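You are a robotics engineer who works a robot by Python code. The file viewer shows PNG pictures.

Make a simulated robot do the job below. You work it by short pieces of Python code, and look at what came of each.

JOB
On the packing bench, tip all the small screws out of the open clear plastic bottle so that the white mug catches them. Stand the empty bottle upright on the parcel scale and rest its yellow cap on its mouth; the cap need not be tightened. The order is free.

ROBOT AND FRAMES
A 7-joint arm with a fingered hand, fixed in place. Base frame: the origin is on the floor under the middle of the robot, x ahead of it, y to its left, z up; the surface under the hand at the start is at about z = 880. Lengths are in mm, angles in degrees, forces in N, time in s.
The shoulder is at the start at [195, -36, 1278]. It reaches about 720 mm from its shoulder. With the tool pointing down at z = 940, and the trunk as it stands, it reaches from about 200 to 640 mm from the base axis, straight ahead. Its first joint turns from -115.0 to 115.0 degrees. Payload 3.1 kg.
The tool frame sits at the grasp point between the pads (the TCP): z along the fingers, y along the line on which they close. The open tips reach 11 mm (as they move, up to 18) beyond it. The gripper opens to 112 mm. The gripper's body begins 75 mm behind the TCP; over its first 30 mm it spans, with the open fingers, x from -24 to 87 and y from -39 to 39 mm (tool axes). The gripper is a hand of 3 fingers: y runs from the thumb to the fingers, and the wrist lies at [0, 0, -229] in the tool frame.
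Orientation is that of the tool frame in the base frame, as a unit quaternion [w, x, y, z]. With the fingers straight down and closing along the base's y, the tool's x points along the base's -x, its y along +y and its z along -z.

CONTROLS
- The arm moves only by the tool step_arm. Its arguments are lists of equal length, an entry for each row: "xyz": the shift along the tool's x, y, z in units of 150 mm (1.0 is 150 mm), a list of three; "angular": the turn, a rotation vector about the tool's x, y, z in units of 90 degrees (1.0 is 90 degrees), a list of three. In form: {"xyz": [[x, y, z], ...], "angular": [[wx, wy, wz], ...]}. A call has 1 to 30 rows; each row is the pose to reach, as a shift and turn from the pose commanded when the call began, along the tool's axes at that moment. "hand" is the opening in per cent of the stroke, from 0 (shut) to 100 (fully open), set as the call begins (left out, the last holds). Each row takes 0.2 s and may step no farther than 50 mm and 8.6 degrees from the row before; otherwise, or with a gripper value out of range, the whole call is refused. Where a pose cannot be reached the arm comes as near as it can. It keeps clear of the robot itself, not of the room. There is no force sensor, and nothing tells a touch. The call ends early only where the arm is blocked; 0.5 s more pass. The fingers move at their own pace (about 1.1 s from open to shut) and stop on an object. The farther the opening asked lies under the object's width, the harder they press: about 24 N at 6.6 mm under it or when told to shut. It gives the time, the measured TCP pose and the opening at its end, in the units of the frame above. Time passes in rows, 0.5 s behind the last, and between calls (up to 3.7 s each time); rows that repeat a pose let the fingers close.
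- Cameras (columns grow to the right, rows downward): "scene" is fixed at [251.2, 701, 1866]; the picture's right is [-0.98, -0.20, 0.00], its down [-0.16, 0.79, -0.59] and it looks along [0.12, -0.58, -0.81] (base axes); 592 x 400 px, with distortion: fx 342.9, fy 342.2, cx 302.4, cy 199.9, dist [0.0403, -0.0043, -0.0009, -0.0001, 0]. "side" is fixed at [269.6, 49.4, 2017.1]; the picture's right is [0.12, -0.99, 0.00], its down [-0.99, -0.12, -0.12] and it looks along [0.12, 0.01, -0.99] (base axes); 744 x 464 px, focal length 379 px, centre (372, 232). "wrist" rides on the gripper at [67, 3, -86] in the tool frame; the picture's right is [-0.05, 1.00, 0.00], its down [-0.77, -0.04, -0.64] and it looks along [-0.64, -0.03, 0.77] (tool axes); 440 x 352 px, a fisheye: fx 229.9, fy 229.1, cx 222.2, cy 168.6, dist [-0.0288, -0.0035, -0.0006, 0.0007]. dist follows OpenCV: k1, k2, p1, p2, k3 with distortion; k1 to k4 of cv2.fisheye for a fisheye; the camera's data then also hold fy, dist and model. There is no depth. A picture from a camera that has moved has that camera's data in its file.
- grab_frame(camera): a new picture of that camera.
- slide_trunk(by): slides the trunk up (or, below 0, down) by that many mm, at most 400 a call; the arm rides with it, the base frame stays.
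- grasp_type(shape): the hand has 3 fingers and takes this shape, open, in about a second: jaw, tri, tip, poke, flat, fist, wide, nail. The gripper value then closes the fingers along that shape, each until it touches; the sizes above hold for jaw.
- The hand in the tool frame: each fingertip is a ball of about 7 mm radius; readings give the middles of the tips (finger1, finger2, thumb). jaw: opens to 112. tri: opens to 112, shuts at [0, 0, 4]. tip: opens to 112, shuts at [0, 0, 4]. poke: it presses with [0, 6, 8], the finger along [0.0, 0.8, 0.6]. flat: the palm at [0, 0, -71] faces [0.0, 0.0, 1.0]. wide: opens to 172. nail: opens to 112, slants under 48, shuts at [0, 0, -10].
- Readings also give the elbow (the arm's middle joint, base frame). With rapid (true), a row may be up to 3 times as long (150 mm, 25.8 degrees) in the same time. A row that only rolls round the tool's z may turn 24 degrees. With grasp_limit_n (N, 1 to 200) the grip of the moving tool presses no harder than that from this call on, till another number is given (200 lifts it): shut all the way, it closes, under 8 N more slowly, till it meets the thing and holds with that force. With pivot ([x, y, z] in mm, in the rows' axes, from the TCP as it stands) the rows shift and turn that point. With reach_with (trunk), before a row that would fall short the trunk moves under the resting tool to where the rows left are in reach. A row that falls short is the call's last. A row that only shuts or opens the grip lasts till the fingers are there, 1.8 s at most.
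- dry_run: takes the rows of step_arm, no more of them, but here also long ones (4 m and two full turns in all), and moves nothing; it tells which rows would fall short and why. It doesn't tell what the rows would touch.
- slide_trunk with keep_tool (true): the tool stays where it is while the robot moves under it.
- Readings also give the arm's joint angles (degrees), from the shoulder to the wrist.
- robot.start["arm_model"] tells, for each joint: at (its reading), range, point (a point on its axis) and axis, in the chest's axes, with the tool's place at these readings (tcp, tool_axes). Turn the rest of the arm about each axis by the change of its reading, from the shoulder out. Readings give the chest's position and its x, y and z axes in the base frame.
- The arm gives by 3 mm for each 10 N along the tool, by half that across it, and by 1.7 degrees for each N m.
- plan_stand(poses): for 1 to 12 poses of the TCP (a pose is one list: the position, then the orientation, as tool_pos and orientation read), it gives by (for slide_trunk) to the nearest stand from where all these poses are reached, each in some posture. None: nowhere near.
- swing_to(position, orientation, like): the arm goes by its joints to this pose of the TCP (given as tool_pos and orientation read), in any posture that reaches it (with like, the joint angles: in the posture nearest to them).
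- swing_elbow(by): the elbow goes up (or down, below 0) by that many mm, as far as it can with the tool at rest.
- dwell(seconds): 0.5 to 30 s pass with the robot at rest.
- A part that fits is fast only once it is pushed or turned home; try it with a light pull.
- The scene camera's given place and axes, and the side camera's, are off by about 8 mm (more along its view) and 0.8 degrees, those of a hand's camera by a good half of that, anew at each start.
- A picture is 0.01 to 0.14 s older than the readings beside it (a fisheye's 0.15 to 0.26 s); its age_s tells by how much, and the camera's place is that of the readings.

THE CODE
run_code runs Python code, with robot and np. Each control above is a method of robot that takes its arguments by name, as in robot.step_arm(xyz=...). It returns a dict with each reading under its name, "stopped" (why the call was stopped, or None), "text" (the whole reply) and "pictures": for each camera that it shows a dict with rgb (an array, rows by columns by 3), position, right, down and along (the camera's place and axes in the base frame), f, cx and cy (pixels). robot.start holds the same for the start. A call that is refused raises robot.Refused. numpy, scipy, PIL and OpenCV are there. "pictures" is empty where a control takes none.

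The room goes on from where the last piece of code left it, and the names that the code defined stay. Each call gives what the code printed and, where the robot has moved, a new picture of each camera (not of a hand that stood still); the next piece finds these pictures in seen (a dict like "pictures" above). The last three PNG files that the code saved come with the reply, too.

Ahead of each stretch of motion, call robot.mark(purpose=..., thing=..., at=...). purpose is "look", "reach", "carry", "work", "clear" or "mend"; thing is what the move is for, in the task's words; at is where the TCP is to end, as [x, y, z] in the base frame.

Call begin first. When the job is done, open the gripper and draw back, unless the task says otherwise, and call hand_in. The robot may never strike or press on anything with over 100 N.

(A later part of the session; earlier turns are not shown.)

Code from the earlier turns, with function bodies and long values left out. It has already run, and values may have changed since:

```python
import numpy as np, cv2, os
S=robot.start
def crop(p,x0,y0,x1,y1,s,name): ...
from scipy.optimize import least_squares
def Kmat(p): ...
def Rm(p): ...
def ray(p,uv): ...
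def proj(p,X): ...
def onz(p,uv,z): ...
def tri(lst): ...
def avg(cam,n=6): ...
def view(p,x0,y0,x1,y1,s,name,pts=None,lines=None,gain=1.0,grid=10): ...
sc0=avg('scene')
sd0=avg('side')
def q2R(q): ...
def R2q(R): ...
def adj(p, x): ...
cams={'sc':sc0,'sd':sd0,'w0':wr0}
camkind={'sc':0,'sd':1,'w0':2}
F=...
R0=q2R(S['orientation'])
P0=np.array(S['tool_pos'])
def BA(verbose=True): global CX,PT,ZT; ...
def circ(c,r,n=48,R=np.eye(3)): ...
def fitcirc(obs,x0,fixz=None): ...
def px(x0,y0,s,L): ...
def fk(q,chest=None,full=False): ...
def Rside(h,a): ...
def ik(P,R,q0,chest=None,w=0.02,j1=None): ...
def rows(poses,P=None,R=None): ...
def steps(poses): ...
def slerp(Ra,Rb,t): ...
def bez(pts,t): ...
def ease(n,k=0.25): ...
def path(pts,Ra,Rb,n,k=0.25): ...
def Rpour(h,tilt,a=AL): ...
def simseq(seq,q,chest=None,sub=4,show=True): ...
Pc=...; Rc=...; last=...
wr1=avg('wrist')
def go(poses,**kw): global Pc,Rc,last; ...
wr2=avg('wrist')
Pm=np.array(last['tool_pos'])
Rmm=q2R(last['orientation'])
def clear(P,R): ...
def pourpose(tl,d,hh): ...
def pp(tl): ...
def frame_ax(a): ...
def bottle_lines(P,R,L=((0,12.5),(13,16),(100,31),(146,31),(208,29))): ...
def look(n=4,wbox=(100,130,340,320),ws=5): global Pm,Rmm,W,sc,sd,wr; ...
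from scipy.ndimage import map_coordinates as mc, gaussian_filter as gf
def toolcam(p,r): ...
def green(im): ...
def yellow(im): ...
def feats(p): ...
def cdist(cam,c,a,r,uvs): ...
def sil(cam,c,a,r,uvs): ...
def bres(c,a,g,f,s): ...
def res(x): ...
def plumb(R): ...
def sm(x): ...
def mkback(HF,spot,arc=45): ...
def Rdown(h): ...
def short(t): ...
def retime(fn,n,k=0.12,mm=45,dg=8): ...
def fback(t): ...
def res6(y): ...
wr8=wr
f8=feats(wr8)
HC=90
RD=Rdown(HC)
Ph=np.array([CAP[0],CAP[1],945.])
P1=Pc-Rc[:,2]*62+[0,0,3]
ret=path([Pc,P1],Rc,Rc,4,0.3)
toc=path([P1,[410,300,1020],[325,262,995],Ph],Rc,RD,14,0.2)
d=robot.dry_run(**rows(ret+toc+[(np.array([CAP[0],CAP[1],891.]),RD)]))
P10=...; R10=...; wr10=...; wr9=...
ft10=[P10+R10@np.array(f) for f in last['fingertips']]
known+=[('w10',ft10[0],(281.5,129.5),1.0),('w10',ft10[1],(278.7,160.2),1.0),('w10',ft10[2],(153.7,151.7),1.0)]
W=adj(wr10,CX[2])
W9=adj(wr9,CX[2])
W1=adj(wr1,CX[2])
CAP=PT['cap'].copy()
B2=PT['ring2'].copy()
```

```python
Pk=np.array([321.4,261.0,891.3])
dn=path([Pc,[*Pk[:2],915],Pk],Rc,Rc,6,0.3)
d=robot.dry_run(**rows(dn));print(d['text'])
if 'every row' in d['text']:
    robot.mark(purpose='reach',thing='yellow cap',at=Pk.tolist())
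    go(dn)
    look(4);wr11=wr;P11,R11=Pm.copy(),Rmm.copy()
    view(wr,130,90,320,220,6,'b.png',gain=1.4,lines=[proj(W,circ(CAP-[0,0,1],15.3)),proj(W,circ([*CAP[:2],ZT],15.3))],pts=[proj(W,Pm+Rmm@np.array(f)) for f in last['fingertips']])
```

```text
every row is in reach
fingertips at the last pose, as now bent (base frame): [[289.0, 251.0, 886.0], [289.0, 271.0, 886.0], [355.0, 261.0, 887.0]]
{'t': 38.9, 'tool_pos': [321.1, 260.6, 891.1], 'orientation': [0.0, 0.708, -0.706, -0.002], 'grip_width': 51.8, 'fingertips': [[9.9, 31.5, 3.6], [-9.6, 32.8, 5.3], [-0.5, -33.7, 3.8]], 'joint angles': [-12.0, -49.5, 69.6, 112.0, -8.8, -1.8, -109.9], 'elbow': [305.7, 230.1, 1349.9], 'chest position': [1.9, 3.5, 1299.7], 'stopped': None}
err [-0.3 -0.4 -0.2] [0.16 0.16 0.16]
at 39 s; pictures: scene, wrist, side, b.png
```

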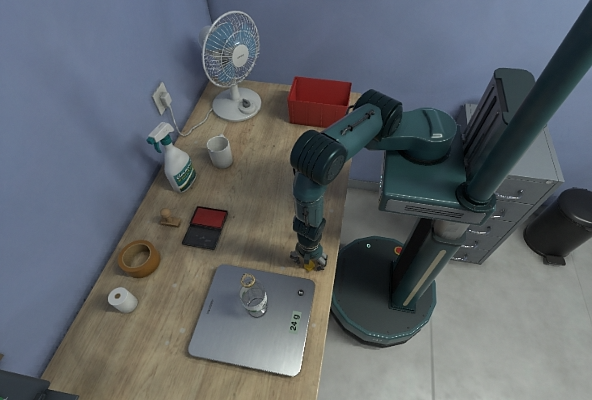

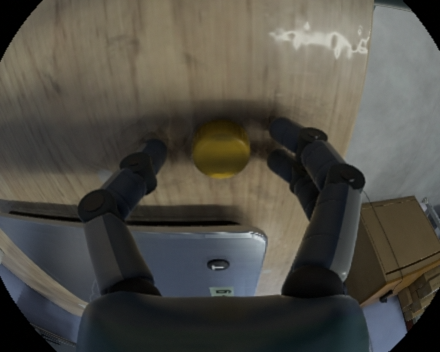

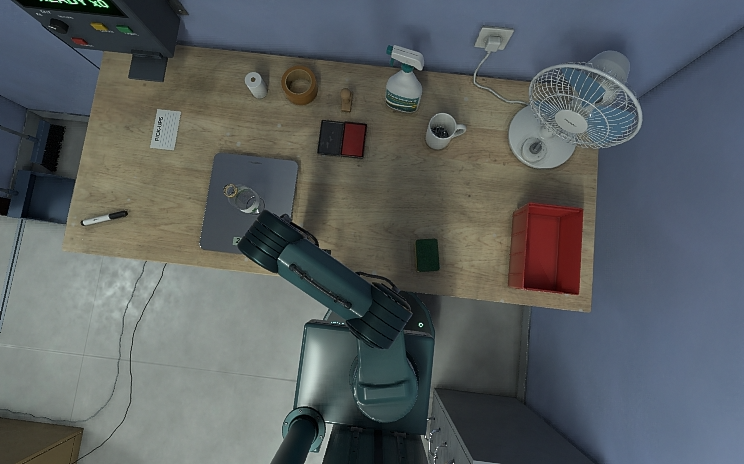

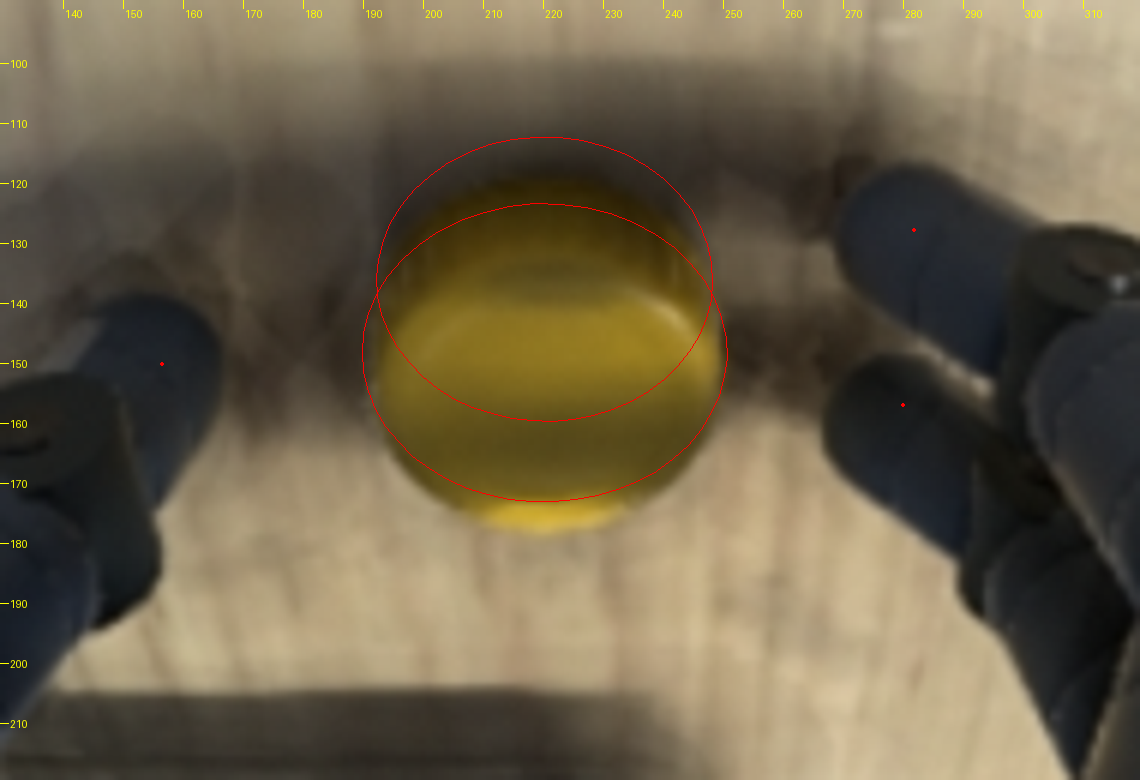

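```python
go([(Pc,Rc)],hand=0,grasp_limit_n=6)
look(4);wr12=wr
view(wr,130,90,320,220,6,'b.png',gain=1.6,lines=[proj(W,circ(CAP-[0,0,1],15.3)),proj(W,circ([*CAP[:2],ZT],15.3))],pts=[proj(W,Pm+Rmm@np.array(f)) for f in last['fingertips']])
for z in (900,920,940,960,990):
    print(z,short(robot.dry_run(**rows([(np.array([*Pc[:2],z]),Rc)]))['text']))
```

```text
{'t': 39.8, 'tool_pos': [320.7, 260.1, 892.6], 'orientation': [0.001, 0.708, -0.706, -0.003], 'grip_width': 32.0, 'fingertips': [[10.2, 24.0, 5.1], [-9.6, 24.9, 5.5], [-0.1, -23.0, 4.5]], 'joint angles': [-12.4, -48.9, 69.5, 112.3, -9.1, -2.0, -109.7], 'elbow': [310.4, 236.4, 1348.8], 'chest position': [1.6, 3.5, 1299.7], 'stopped': None}
err [-0.7 -0.9  1.3] [0.16 0.32 0.16]
900 every row is in reach
920 every row is in reach
940 every row is in reach
960 every row is in reach
990 every row is in reach
at 40 s; pictures: scene, wrist, side, b.png
```

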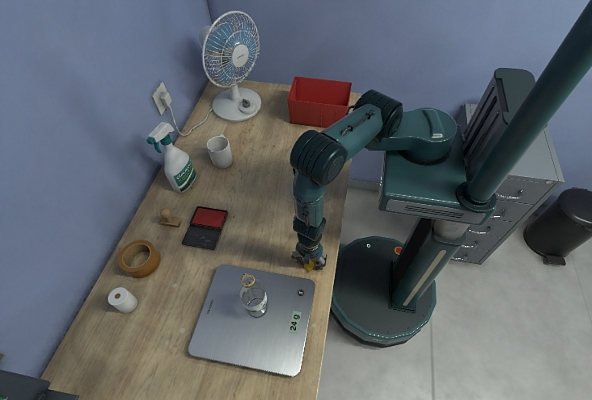

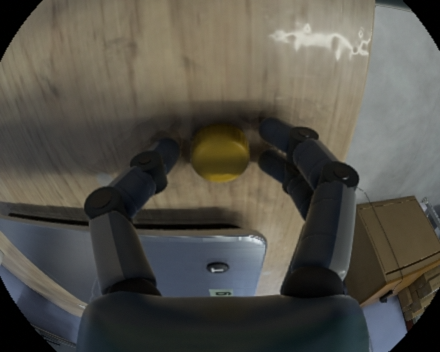

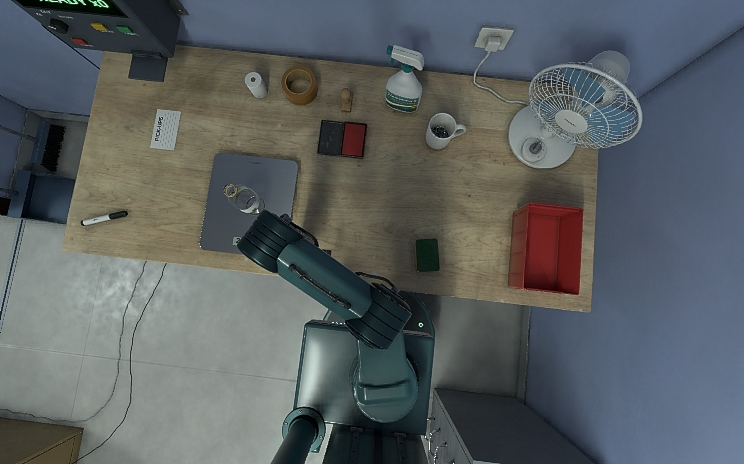

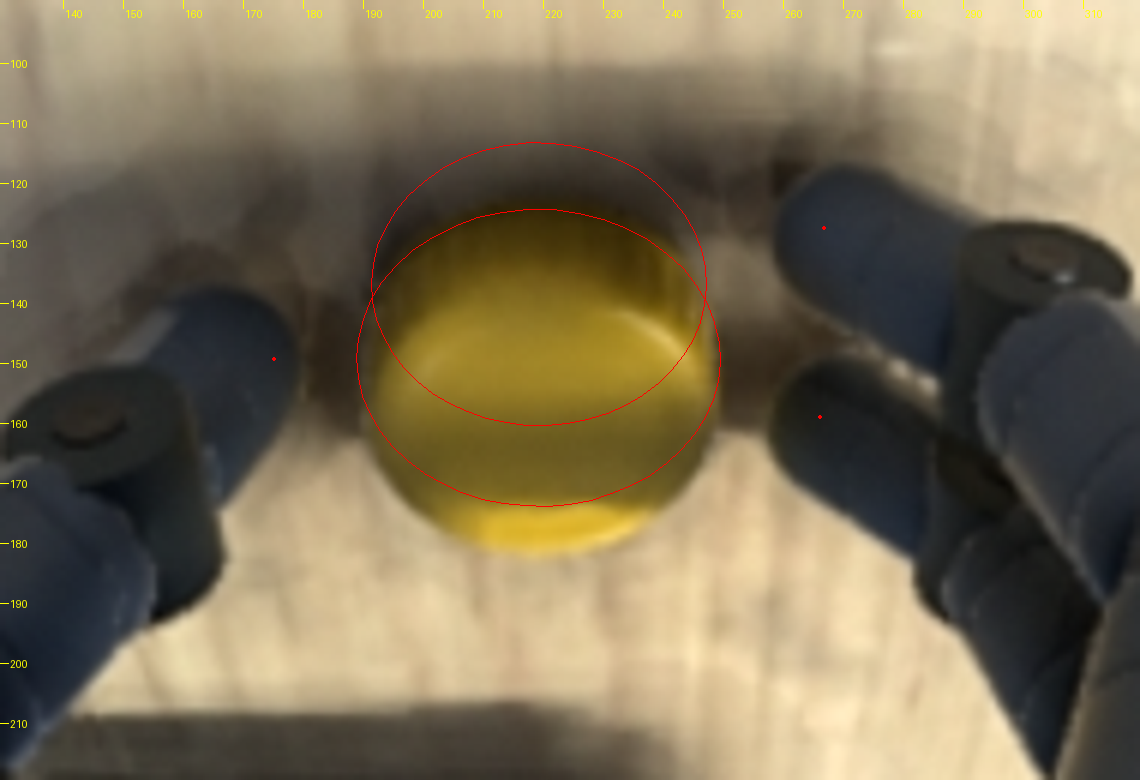

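```python
Pk=Pc+[0,0,1.5]
go([(Pk,Rc)]*4)
look(4);wr12=wr;P12,R12=Pm.copy(),Rmm.copy()
view(wr,130,90,320,220,6,'b.png',gain=1.6,lines=[proj(W,circ(CAP-[0,0,1],15.3)),proj(W,circ([*CAP[:2],ZT],15.3))],pts=[proj(W,Pm+Rmm@np.array(f)) for f in last['fingertips']])
```

```text
{'t': 41.0, 'tool_pos': [320.3, 259.8, 892.1], 'orientation': [0.0, 0.708, -0.706, -0.002], 'grip_width': 21.5, 'fingertips': [[10.1, 16.7, 3.9], [-9.8, 22.8, 5.1], [-0.1, -16.3, 4.0]], 'joint angles': [-11.7, -50.0, 69.3, 112.0, -8.5, -1.6, -110.0], 'elbow': [306.0, 233.7, 1351.4], 'chest position': [2.0, 3.7, 1299.7], 'stopped': None}
err [-1.1 -1.2 -0.7] [0.16 0.16 0.16]
at 41 s; pictures: scene, wrist, side, b.png
```

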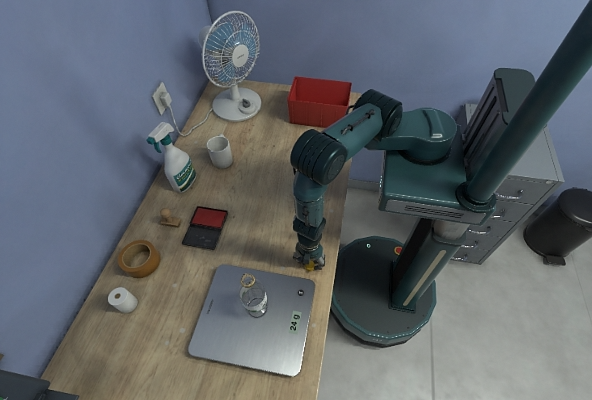

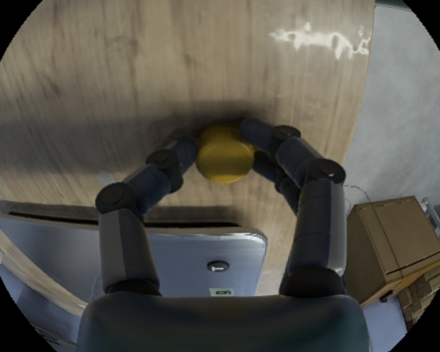

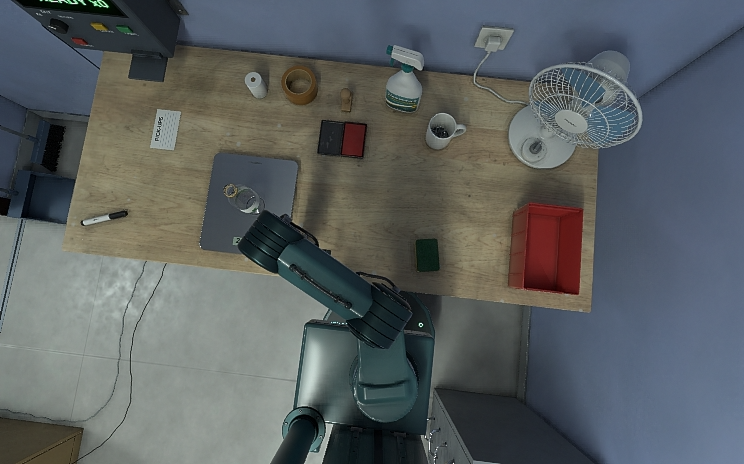

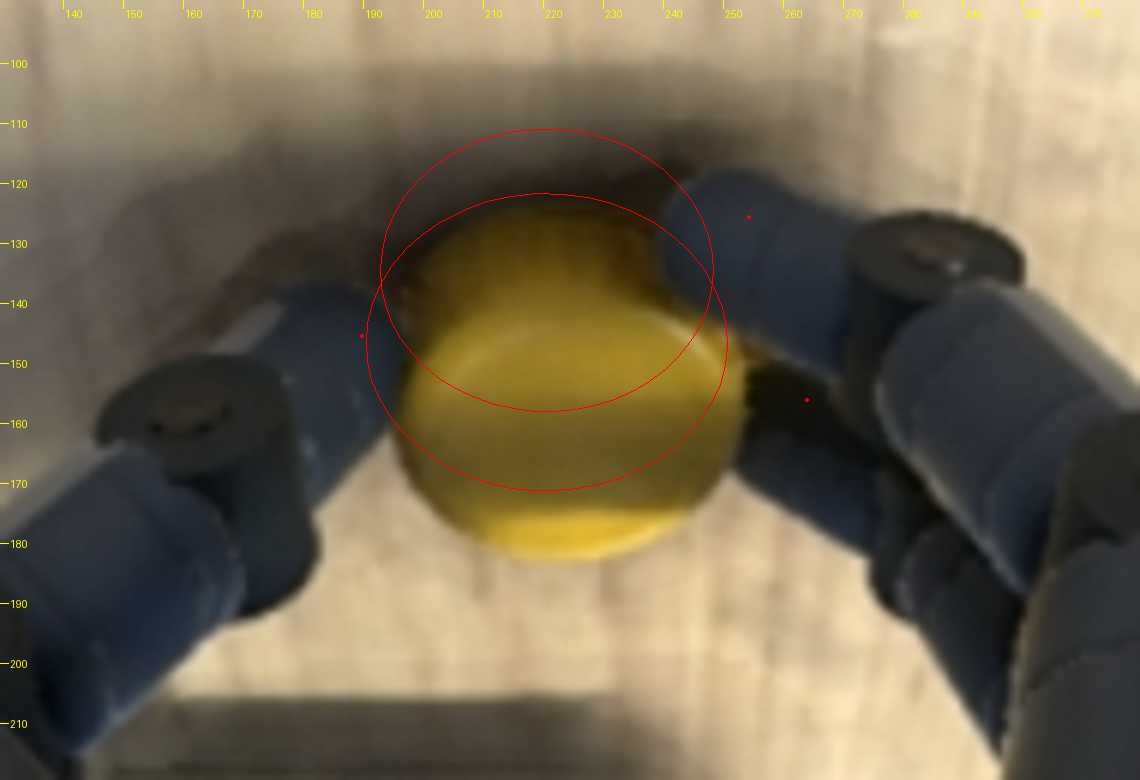

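```python
Pab=np.array([B2[0],B2[1],1150.])
car=path([Pc,Pc+[0,0,150],[350,300,1190],Pab],Rc,Rc,16,0.2)
print(steps(car));print(robot.dry_run(**rows(car))['text'])
for z in (1010,1040,1070):
    print(z,short(robot.dry_run(**rows([(np.array([*Pc[:2],zz]),Rc) for zz in np.arange(900,z+1,10.)]))['text']))
q0=simseq([(Pc+[0,0,60],Rc)],np.array(last['joint angles']))
for Pe in ([400,365,1160],[B2[0],B2[1],1160],[375,330,1150]):
    qe,e=ik(np.array(Pe,float),Rc,np.array([-25,-25,45,70,0,65,-125.]),j1=-25);print(Pe,qe.round(),e)
    for t in np.linspace(0,1,9):
        p,r=fk(q0*(1-t)+qe*t);print('   ',p.round(),round(np.hypot(*(p[:2]-B2[:2]))),r[:,2].round(2))
```

```text
(np.float64(33.96681455817716), np.float64(0.0))
every row is in reach
fingertips at the last pose, as now bent (base frame): [[423.0, 412.0, 1146.0], [417.0, 432.0, 1145.0], [457.0, 422.0, 1146.0]]
1010 every row is in reach
1040 every row is in reach
1070 every row is in reach
   [321. 261. 953.] [  -6.  -58.   56.  117.    0.    7. -116.] 0.0 [ 294.  206. 1403.]
[400, 365, 1160] [ -25.  -30.   34.   86.    0.   60. -125.] 0.007575836252126239
    [321. 261. 953.] 200 [-0.  0. -1.]
    [334. 282. 971.] 175 [-0.  0. -1.]
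    [347. 301. 992.] 152 [-0.  0. -1.]
    [ 359.  318. 1016.] 132 [-0.  0. -1.]
    [ 370.  333. 1041.] 113 [-0.  0. -1.]
    [ 380.  345. 1069.] 98 [-0.  0. -1.]
    [ 388.  354. 1098.] 85 [-0.  0. -1.]
    [ 395.  361. 1128.] 75 [-0. -0. -1.]
    [ 400.  365. 1160.] 69 [-0. -0. -1.]
[np.float64(439.64269923472244), np.float64(421.7779489241369), 1160] [ -25.  -30.   55.   47.    0.   77. -125.] 0.021711436273118046
    [321. 261. 953.] 200 [-0.  0. -1.]
    [340. 294. 965.] 162 [-0.  0. -1.]
    [359. 324. 982.] 127 [-0.  0. -1.]
    [ 377.  351. 1004.] 95 [-0.  0. -1.]
    [ 394.  374. 1030.] 66 [-0.  0. -1.]
    [ 409.  393. 1059.] 42 [-0.  0. -1.]
    [ 422.  407. 1091.] 23 [-0.  0. -1.]
    [ 432.  417. 1125.] 9 [ 0.  0. -1.]
    [ 440.  422. 1160.] 0 [ 0.  0. -1.]
[375, 330, 1150] [ -25.  -30.   26.  104.    0.   51. -125.] 0.01335037019157544
    [321. 261. 953.] 200 [-0.  0. -1.]
    [331. 276. 974.] 181 [-0.  0. -1.]
    [341. 290. 996.] 165 [-0.  0. -1.]
    [ 349.  302. 1019.] 150 [-0.  0. -1.]
    [ 357.  312. 1044.] 138 [-0.  0. -1.]
    [ 364.  319. 1069.] 127 [-0. -0. -1.]
    [ 369.  325. 1096.] 120 [-0. -0. -1.]
    [ 373.  329. 1123.] 115 [-0. -0. -1.]
    [ 375.  330. 1150.] 112 [-0. -0. -1.]
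at 41 s; pictures: scene, wrist, side
```

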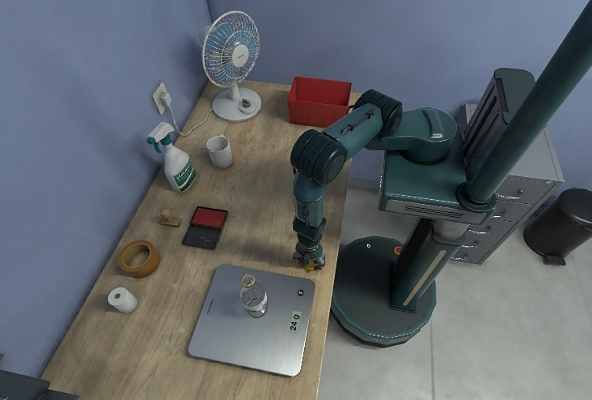

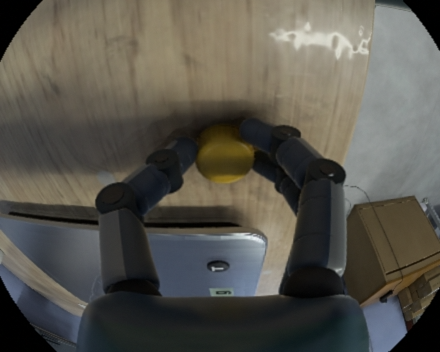

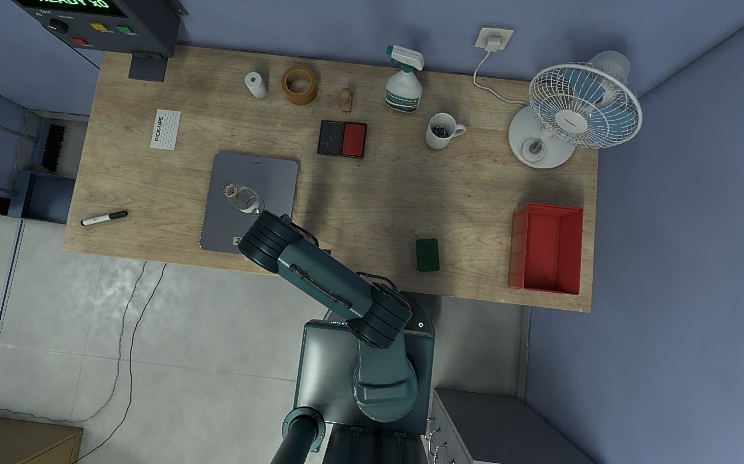

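```python
robot.mark(purpose='carry',thing='yellow cap, to the mouth of the bottle',at=[B2[0],B2[1],1118.])
Pk=Pc.copy()
go([(Pk+[0,0,d],Rc) for d in (4,11,18,25)])
look(4);wr13=wr
view(wr,130,90,320,220,6,'b.png',gain=1.6,pts=[proj(W,Pm+Rmm@np.array(f)) for f in last['fingertips']])
view(sc,285,240,335,280,20,'a.png',gain=1.4)
```

```text
{'t': 42.2, 'tool_pos': [319.9, 261.6, 919.2], 'orientation': [0.0, 0.708, -0.706, -0.002], 'grip_width': 23.2, 'fingertips': [[10.1, 16.7, 3.9], [-9.9, 21.8, 5.2], [0.9, -17.6, 3.1]], 'joint angles': [-14.7, -45.9, 63.0, 118.0, -10.9, -1.3, -108.7], 'elbow': [305.2, 233.1, 1376.5], 'chest position': [2.0, 3.7, 1299.7], 'stopped': None}
err [-1.5  0.6  1.4] [0.16 0.16 0.16]
at 42 s; pictures: scene, wrist, side, b.png, a.png
```

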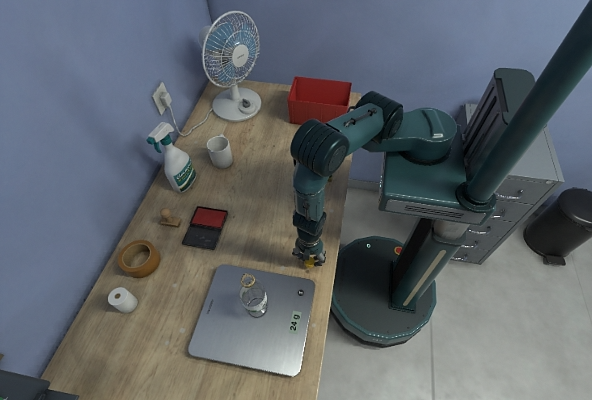

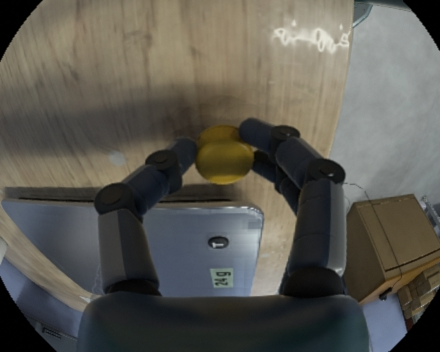

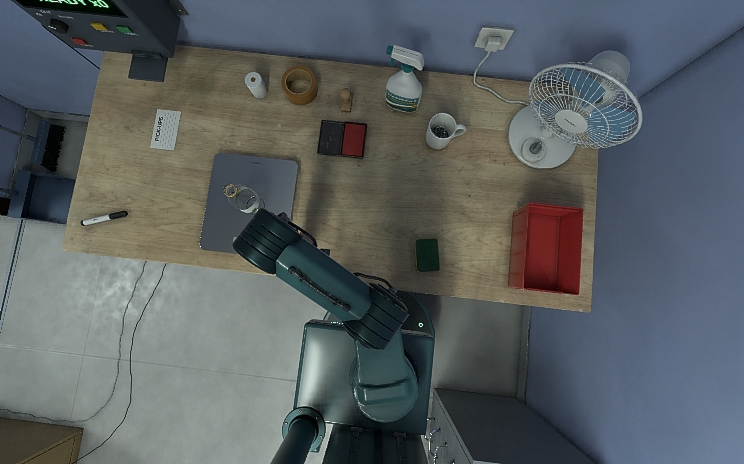

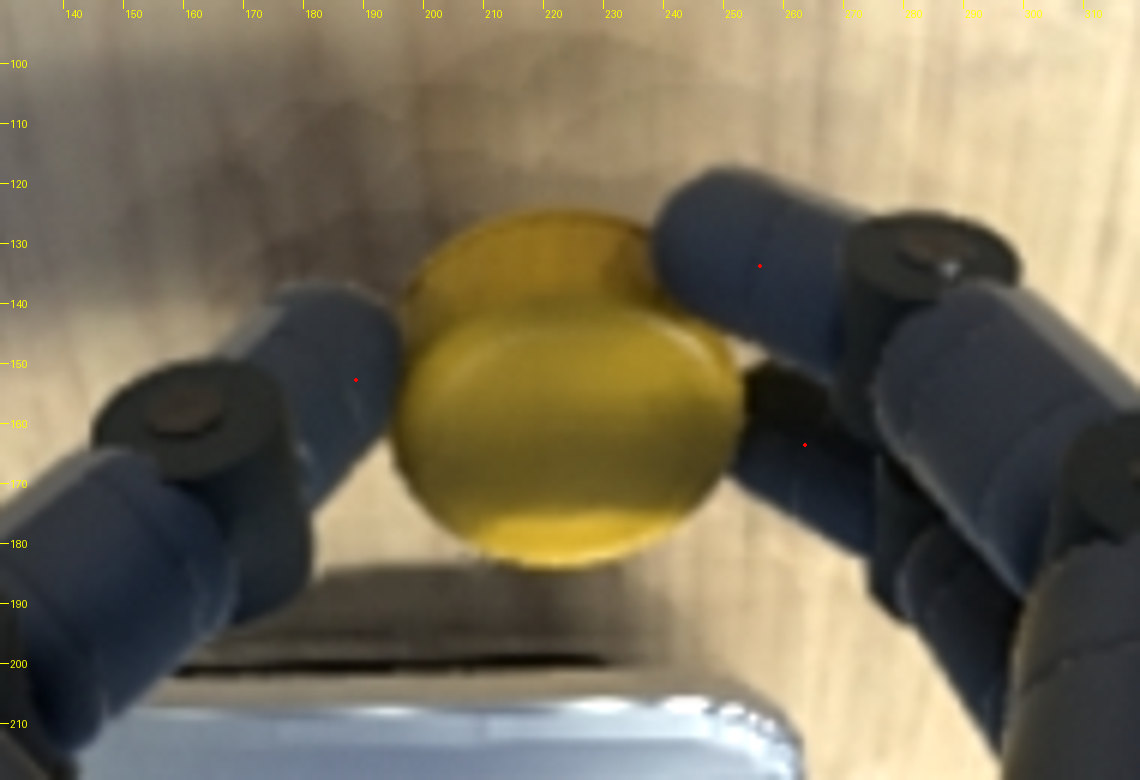

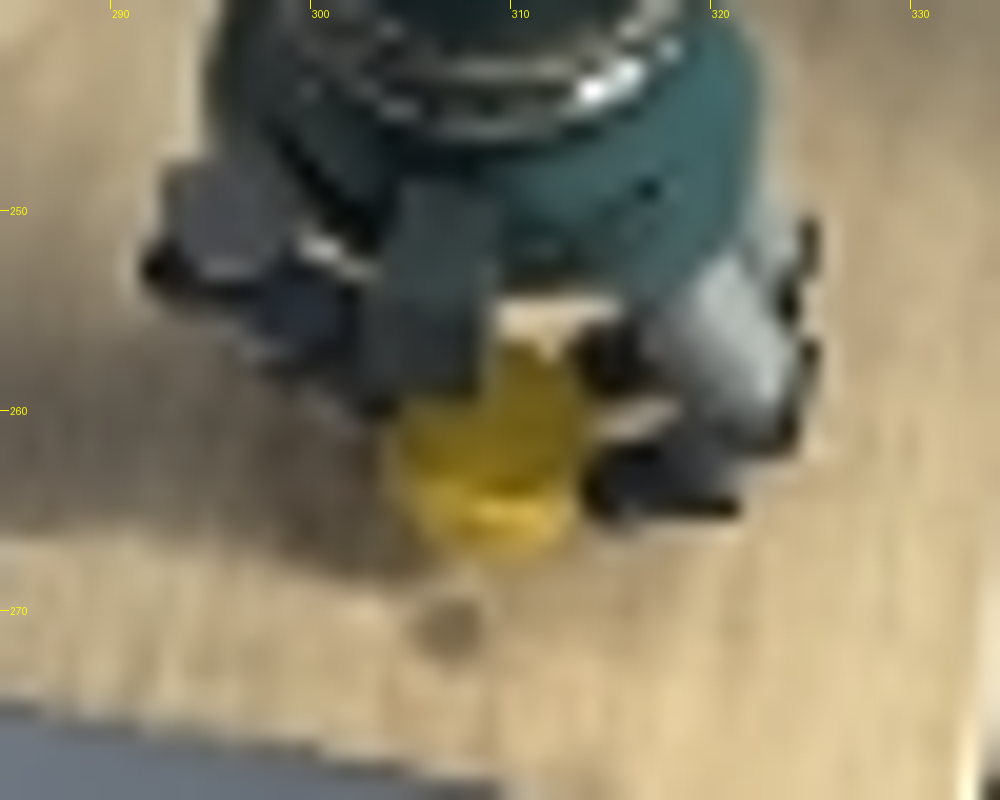

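```python
Pab=np.array([442.6,416.9,1148.])
car=path([Pc,Pc+[0,0,150],[360,310,1200],[430,400,1185],Pab],Rc,Rc,16,0.2)
print(steps(car));print([(p.round().tolist(),round(np.hypot(*(p[:2]-B2[:2])))) for p,r in car])
d=robot.dry_run(**rows(car+[(Pab-[0,0,32],Rc)]));print(d['text'])
if 'every row' in d['text']:
    go(car)
    look(6);wr14=wr;P14,R14=Pm.copy(),Rmm.copy()
    view(wr,140,70,310,210,7,'b.png',gain=1.4,lines=[proj(W,circ(B2,16)),proj(W,circ(B2+[0,0,13],12.5))],pts=[proj(W,Pm+Rmm@np.array(f)) for f in last['fingertips']])
    view(sc,220,245,280,320,14,'a.png',gain=1.4)
```

```text
(np.float64(42.48086292961393), np.float64(0.0))
[([321.0, 261.0, 925.0], 200), ([322.0, 262.0, 947.0], 199), ([324.0, 264.0, 982.0], 195), ([329.0, 271.0, 1023.0], 187), ([337.0, 281.0, 1061.0], 175), ([346.0, 293.0, 1094.0], 159), ([358.0, 308.0, 1121.0], 140), ([371.0, 324.0, 1142.0], 120), ([384.0, 341.0, 1157.0], 98), ([398.0, 359.0, 1166.0], 75), ([411.0, 376.0, 1170.0], 54), ([423.0, 392.0, 1168.0], 34), ([433.0, 405.0, 1162.0], 18), ([439.0, 413.0, 1155.0], 9), ([442.0, 416.0, 1150.0], 6), ([443.0, 417.0, 1148.0], 6)]
every row is in reach
fingertips at the last pose, as now bent (base frame): [[426.0, 407.0, 1112.0], [421.0, 427.0, 1111.0], [460.0, 417.0, 1113.0]]
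{'t': 46.0, 'tool_pos': [444.0, 417.3, 1148.1], 'orientation': [0.001, 0.708, -0.706, 0.002], 'grip_width': 23.0, 'fingertips': [[10.3, 16.6, 4.2], [-9.9, 21.8, 5.2], [0.9, -17.6, 3.1]], 'joint angles': [-42.7, -6.1, 48.8, 61.8, -0.1, 69.4, -131.3], 'elbow': [294.5, 244.4, 1426.8], 'chest position': [0.6, 5.1, 1298.2], 'stopped': None}
err [1.4 0.4 0.1] [-0.24 -0.08  0.16]
at 46 s; pictures: scene, wrist, side, b.png, a.png
```

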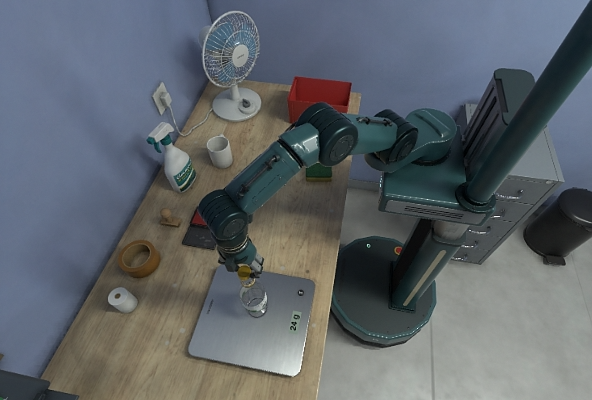

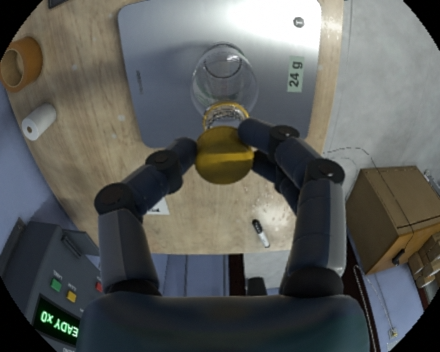

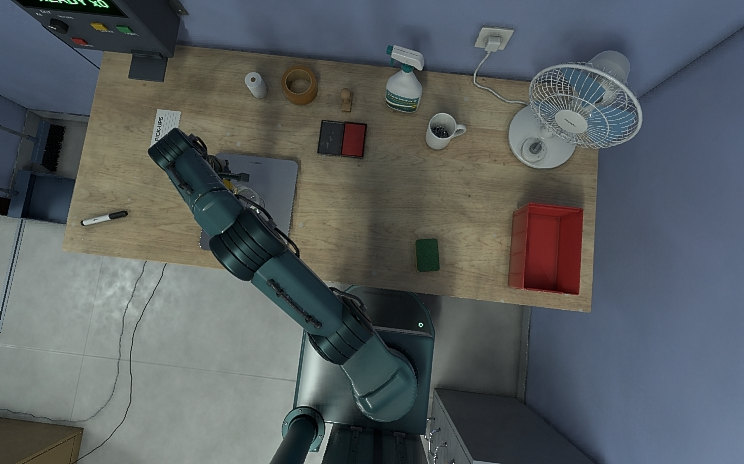

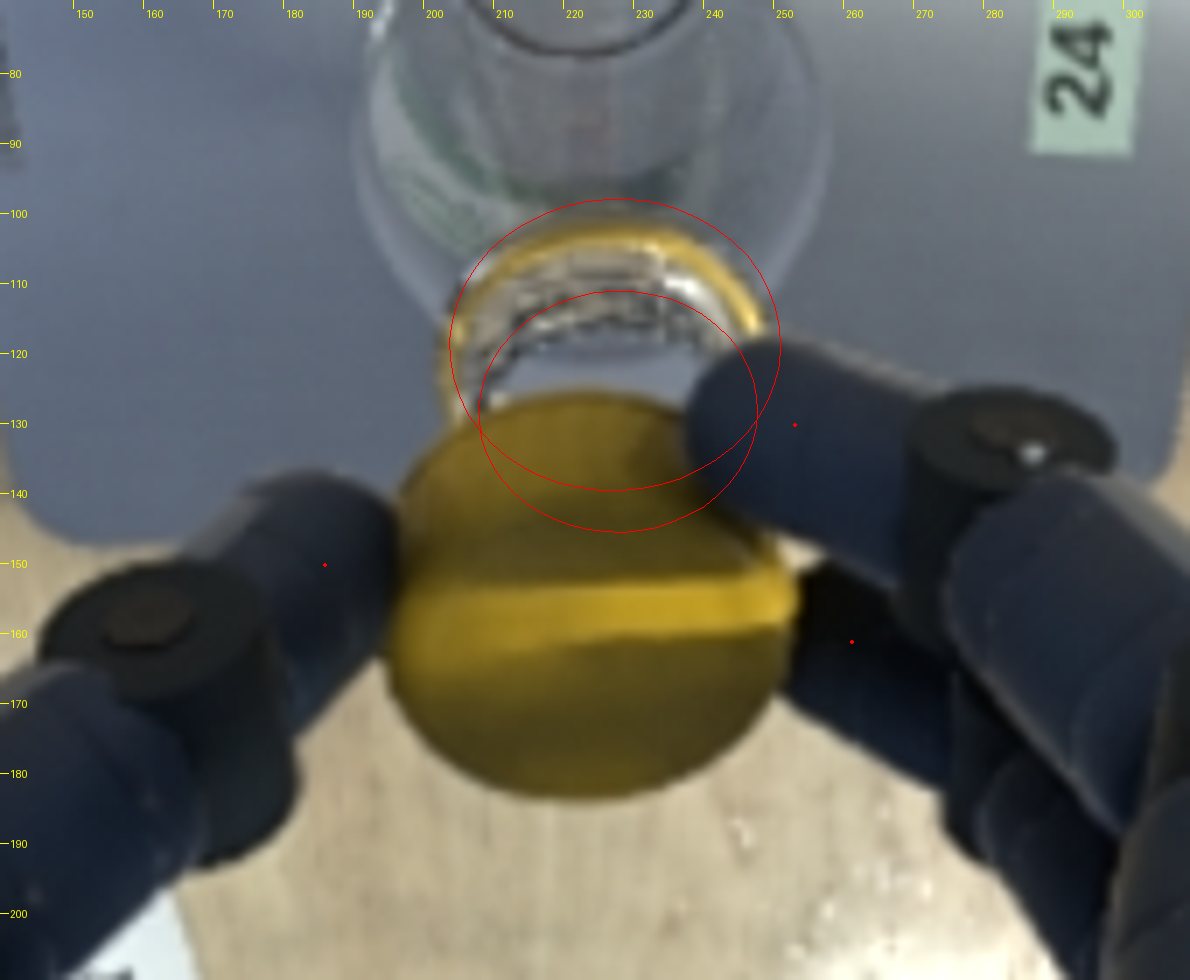

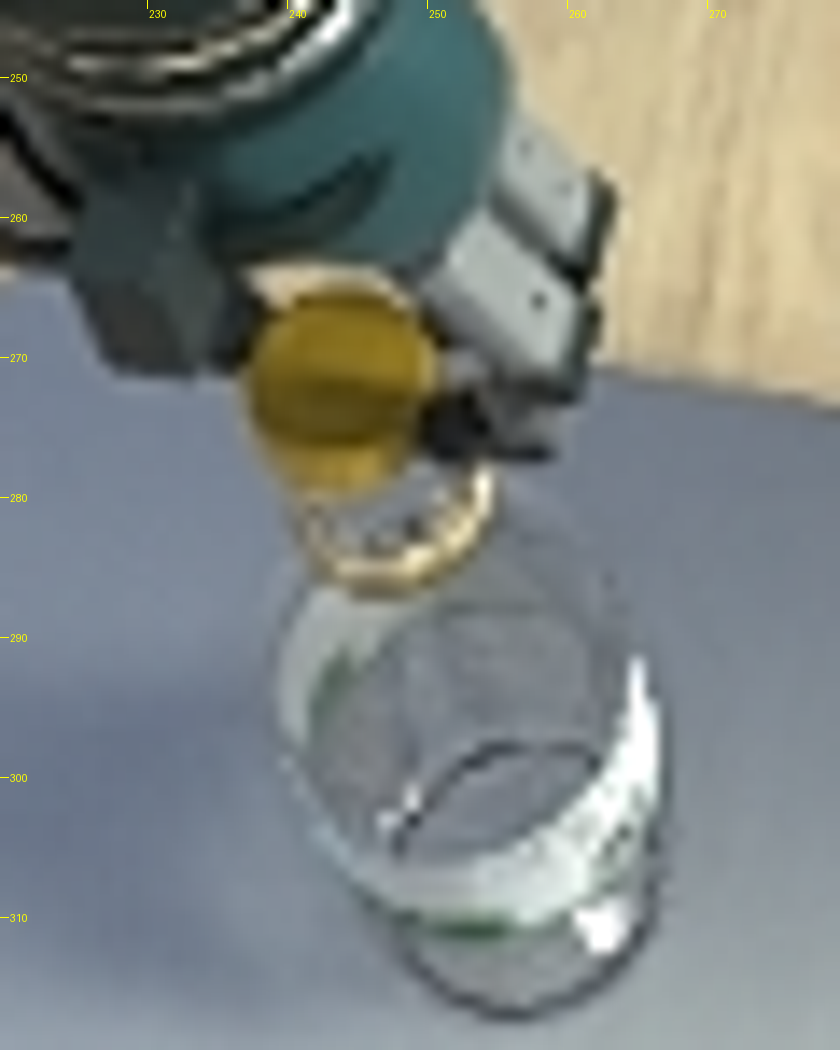

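```python
Wn=S['pictures']['wrist'];MR=R0.T@Rm(Wn).T;MP=R0.T@(Wn['position']-P0)
def toolpose(p):
    R=Rm(p).T@MR.T;return np.array(p['position'])-R@MP,R
for p,pm in ((wr10,P10),(wr11,P11),(wr12,P12),(wr13,None),(wr14,P14)): print(toolpose(p)[0].round(1),pm)
def radial_edges(p,c,angs,r0,r1,chan,sign=-1):
    im=gf(chan,0.6);out=[]
    for a in np.radians(angs):
        rs=np.arange(r0,r1,0.1);v=mc(im,[c[1]+rs*np.sin(a),c[0]+rs*np.cos(a)],order=3);g=np.gradient(v)*sign
        r=rs[np.argmax(g)];out.append((c[0]+r*np.cos(a),c[1]+r*np.sin(a)))
    return out
def lum(p): return np.array(p['rgb'],float).mean(-1)
def yb(p): a=np.array(p['rgb'],float);return 0.5*(a[...,0]+a[...,1])-a[...,2]
def blue(p): return np.array(p['rgb'],float)[...,2]
ctop=radial_edges(wr14,(223,158),np.arange(25,170,10),20,36,blue(wr14),1)
cbot=radial_edges(wr14,(223,150),np.arange(-135,-62,8),20,30,blue(wr14),1)
rg=radial_edges(wr14,(226,121),list(np.arange(-195,-15,10)),17,28,yb(wr14),-1)
view(wr14,185,90,265,190,11,'a.png',gain=1.4,pts=ctop+cbot+rg,grid=5)
ctop13=radial_edges(wr13,(224,158),np.arange(25,170,10),20,36,blue(wr13),1)
cbot13=radial_edges(wr13,(223,150),np.arange(-150,-62,8),20,30,blue(wr13),1)
view(wr13,185,90,265,190,11,'b.png',gain=1.4,pts=ctop13+cbot13,grid=5)
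view(wr11,185,90,265,190,11,'c.png',gain=2.0,grid=5)
```

```text
[324.4 259.9 947.3] [322.5 261.4 946.3]
[323.8 260.1 892.6] [321.1 260.6 891.1]
[324.  260.2 894.1] [320.3 259.8 892.1]
[324.3 258.5 919. ] None
[ 447.   415.5 1148.5] [ 444.   417.3 1148.1]
at 46 s; pictures: a.png, b.png, c.png
```

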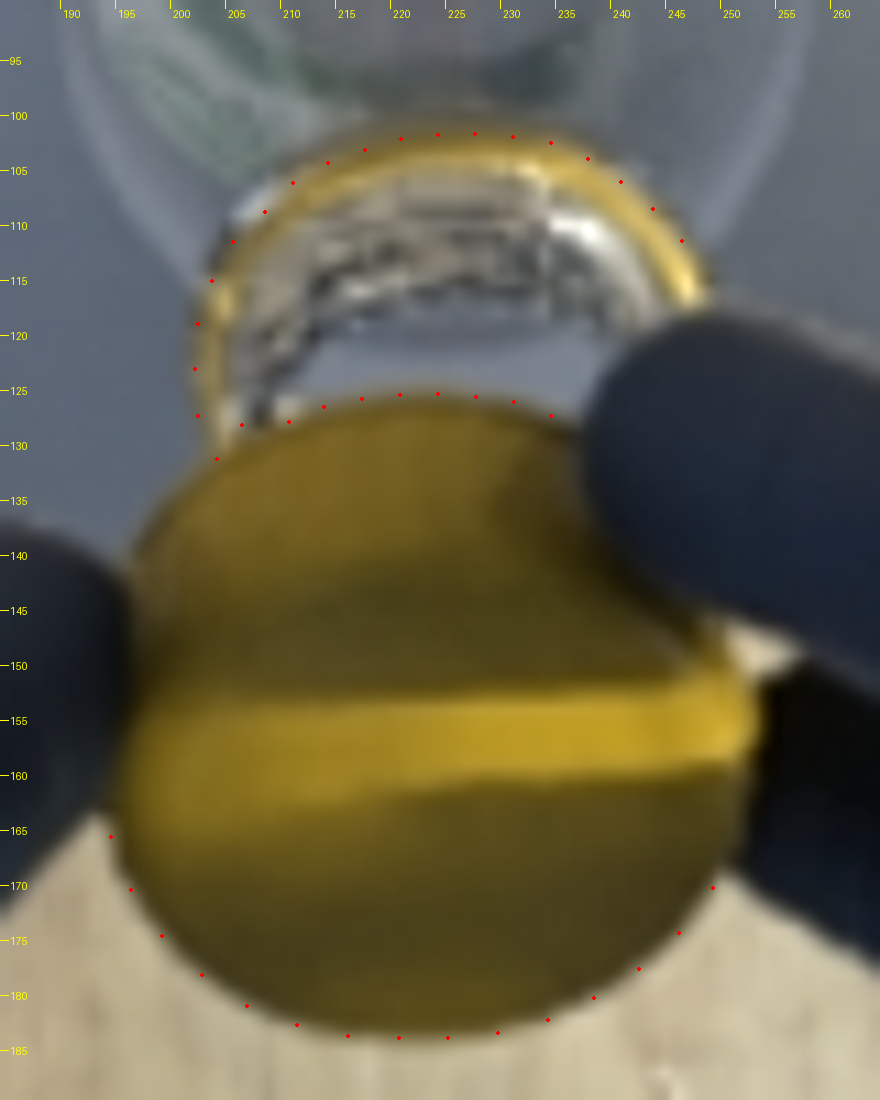

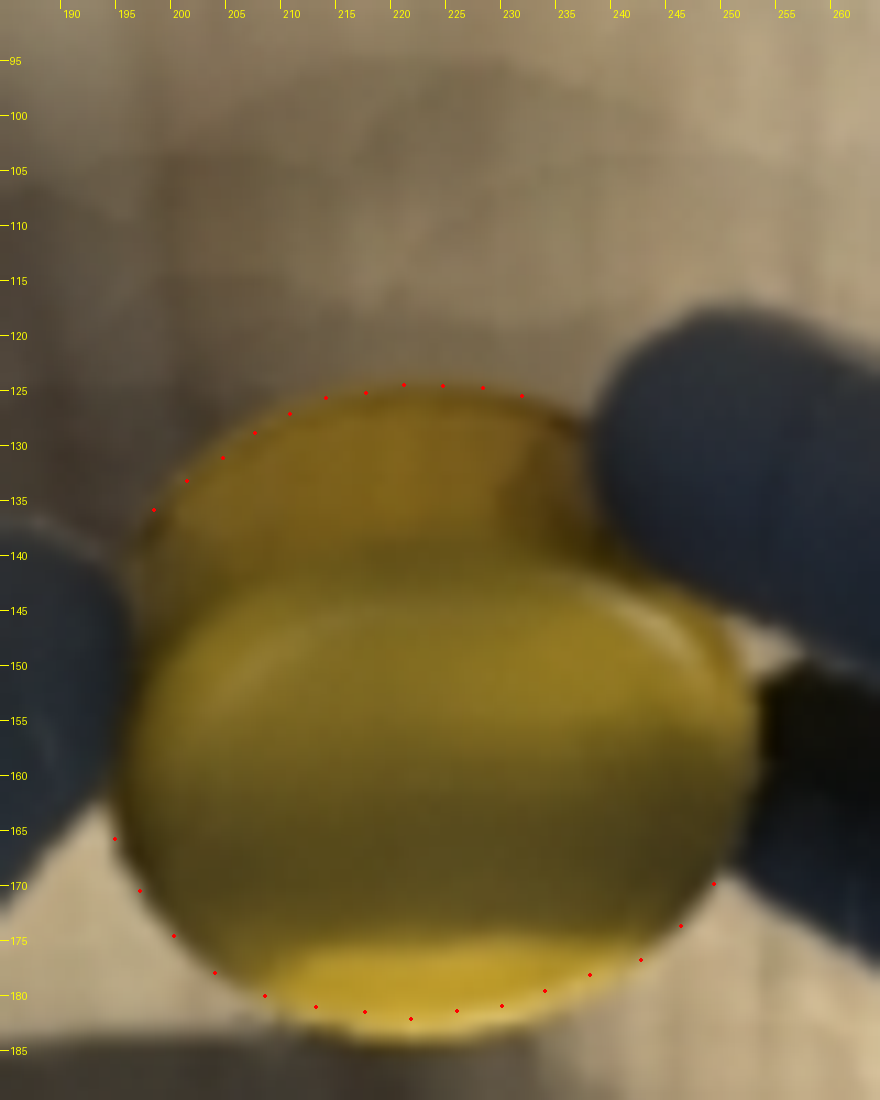

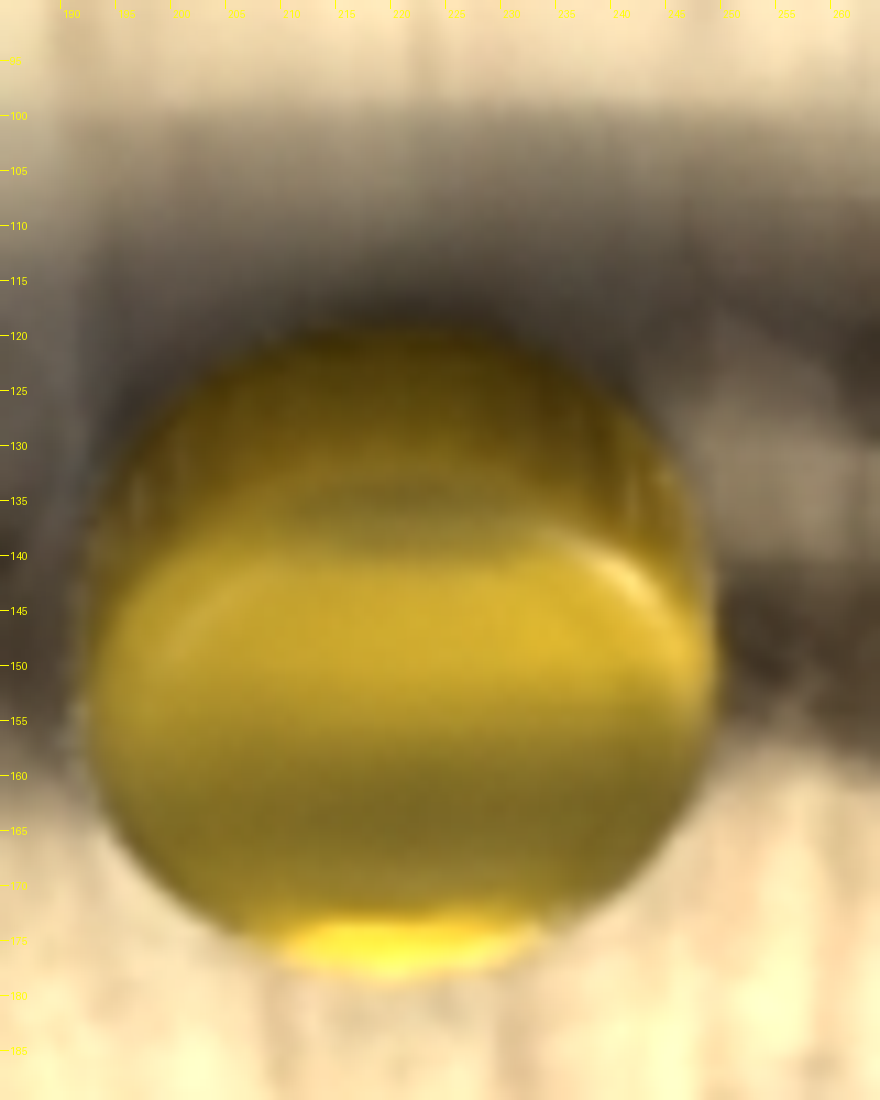

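```python
TN=dict(wr14);TN['position']=np.array([67,3,-86.]);TN['right'],TN['down'],TN['along']=MR.T
TC=adj(TN,CX[2]);print(TC['position'])
ez=np.array([0,0,1.])
def fitcap(ctop,cbot,sides,zb=12.5,cam=None,tilt=False):
    cam=cam or TC
    def res(y):
        a=np.array([y[4],y[5],1]);a/=np.linalg.norm(a);c=np.array([y[0],y[1],zb])
        return np.r_[cdist(cam,c-a*y[3],a,y[2]-0.3,np.array(ctop)),cdist(cam,c,a,y[2],np.array(cbot)),sil(cam,c,a,y[2],sides),(y[3]-11.3)/0.7,y[4:]/(0.1 if tilt else 0.001)]
    o=least_squares(res,[-4,3,15,11,0,0],loss='soft_l1');return o.x,np.std(o.fun)
def fitring(pts,z,cam=None):
    cam=cam or TC
    o=least_squares(lambda y:cdist(cam,[y[0],y[1],z],ez,y[2],np.array(pts)),[-4,3,15.5],loss='soft_l1');return o.x,np.std(o.fun)
cb=cbot[1:]+[(199.5,135.5),(196.7,140)]
print('cap',fitcap(ctop,cb,[(195.3,152),(253.2,155)]));print('cap tilt',fitcap(ctop,cb,[(195.3,152),(253.2,155)],tilt=True))
for z in (44,46,48): print('ring',z,fitring(rg[1:],z))
# the cap on the bench, as a check of the level model
ct11=radial_edges(wr11,(220,152),np.arange(20,170,10),20,34,yellow(wr11['rgb']),-1);cb11=radial_edges(wr11,(220,145),np.arange(-155,-25,10),20,31,yellow(wr11['rgb']),-1)
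print('bench',fitcap(ct11,cb11,[(191.7,150),(249.7,150)],zb=11.3),fitcap(ct11,cb11,[(191.7,150),(249.7,150)],zb=11.3,tilt=True))
ct10=radial_edges(wr10,(221.5,105),np.arange(20,170,10),14,26,yellow(wr10['rgb']),-1);cb10=radial_edges(wr10,(221.5,101),np.arange(-155,-25,10),14,26,yellow(wr10['rgb']),-1)
print('bench high',fitcap(ct10,cb10,[(199.8,104),(243.5,104)],zb=65),CAP)
view(wr11,185,90,265,190,11,'c.png',gain=2.0,grid=5,pts=ct11+cb11)
```

```text
[ 66.38779838   6.24194246 -93.94670507]
cap (array([-7.34195125e+00,  3.30543898e+00,  1.58258143e+01,  1.15472175e+01,
       -1.06978511e-05, -2.24586899e-05]), np.float64(0.4688210615296837))
cap tilt (array([-7.51743175,  2.98268438, 15.72821588, 11.4967993 , -0.03583202,
       -0.0525097 ]), np.float64(0.3883337393746091))
ring 44 (array([-7.42310775,  5.65743274, 16.27067821]), np.float64(0.1433867512737339))
ring 46 (array([-8.49324435,  5.64895834, 16.50657628]), np.float64(0.14338675118501912))
ring 48 (array([-9.5633809 ,  5.6404839 , 16.74247431]), np.float64(0.14338675124765632))
bench (array([-2.08793505e+00,  2.14046860e+00,  1.49365963e+01,  1.13352664e+01,
       -2.02917717e-06, -2.01873240e-05]), np.float64(0.3549607095588621)) (array([-2.11778487e+00,  1.91986927e+00,  1.49134217e+01,  1.13283294e+01,
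       -7.62336221e-03, -3.72238667e-02]), np.float64(0.3125932326381814))
bench high (array([ 1.20593444e+00,  3.04685472e+00,  1.50051861e+01,  1.13710860e+01,
       -1.27930938e-05,  8.92289321e-06]), np.float64(1.0317048138609535)) [320.7042829  260.95087606 891.48752729]
at 46 s; pictures: c.png
```

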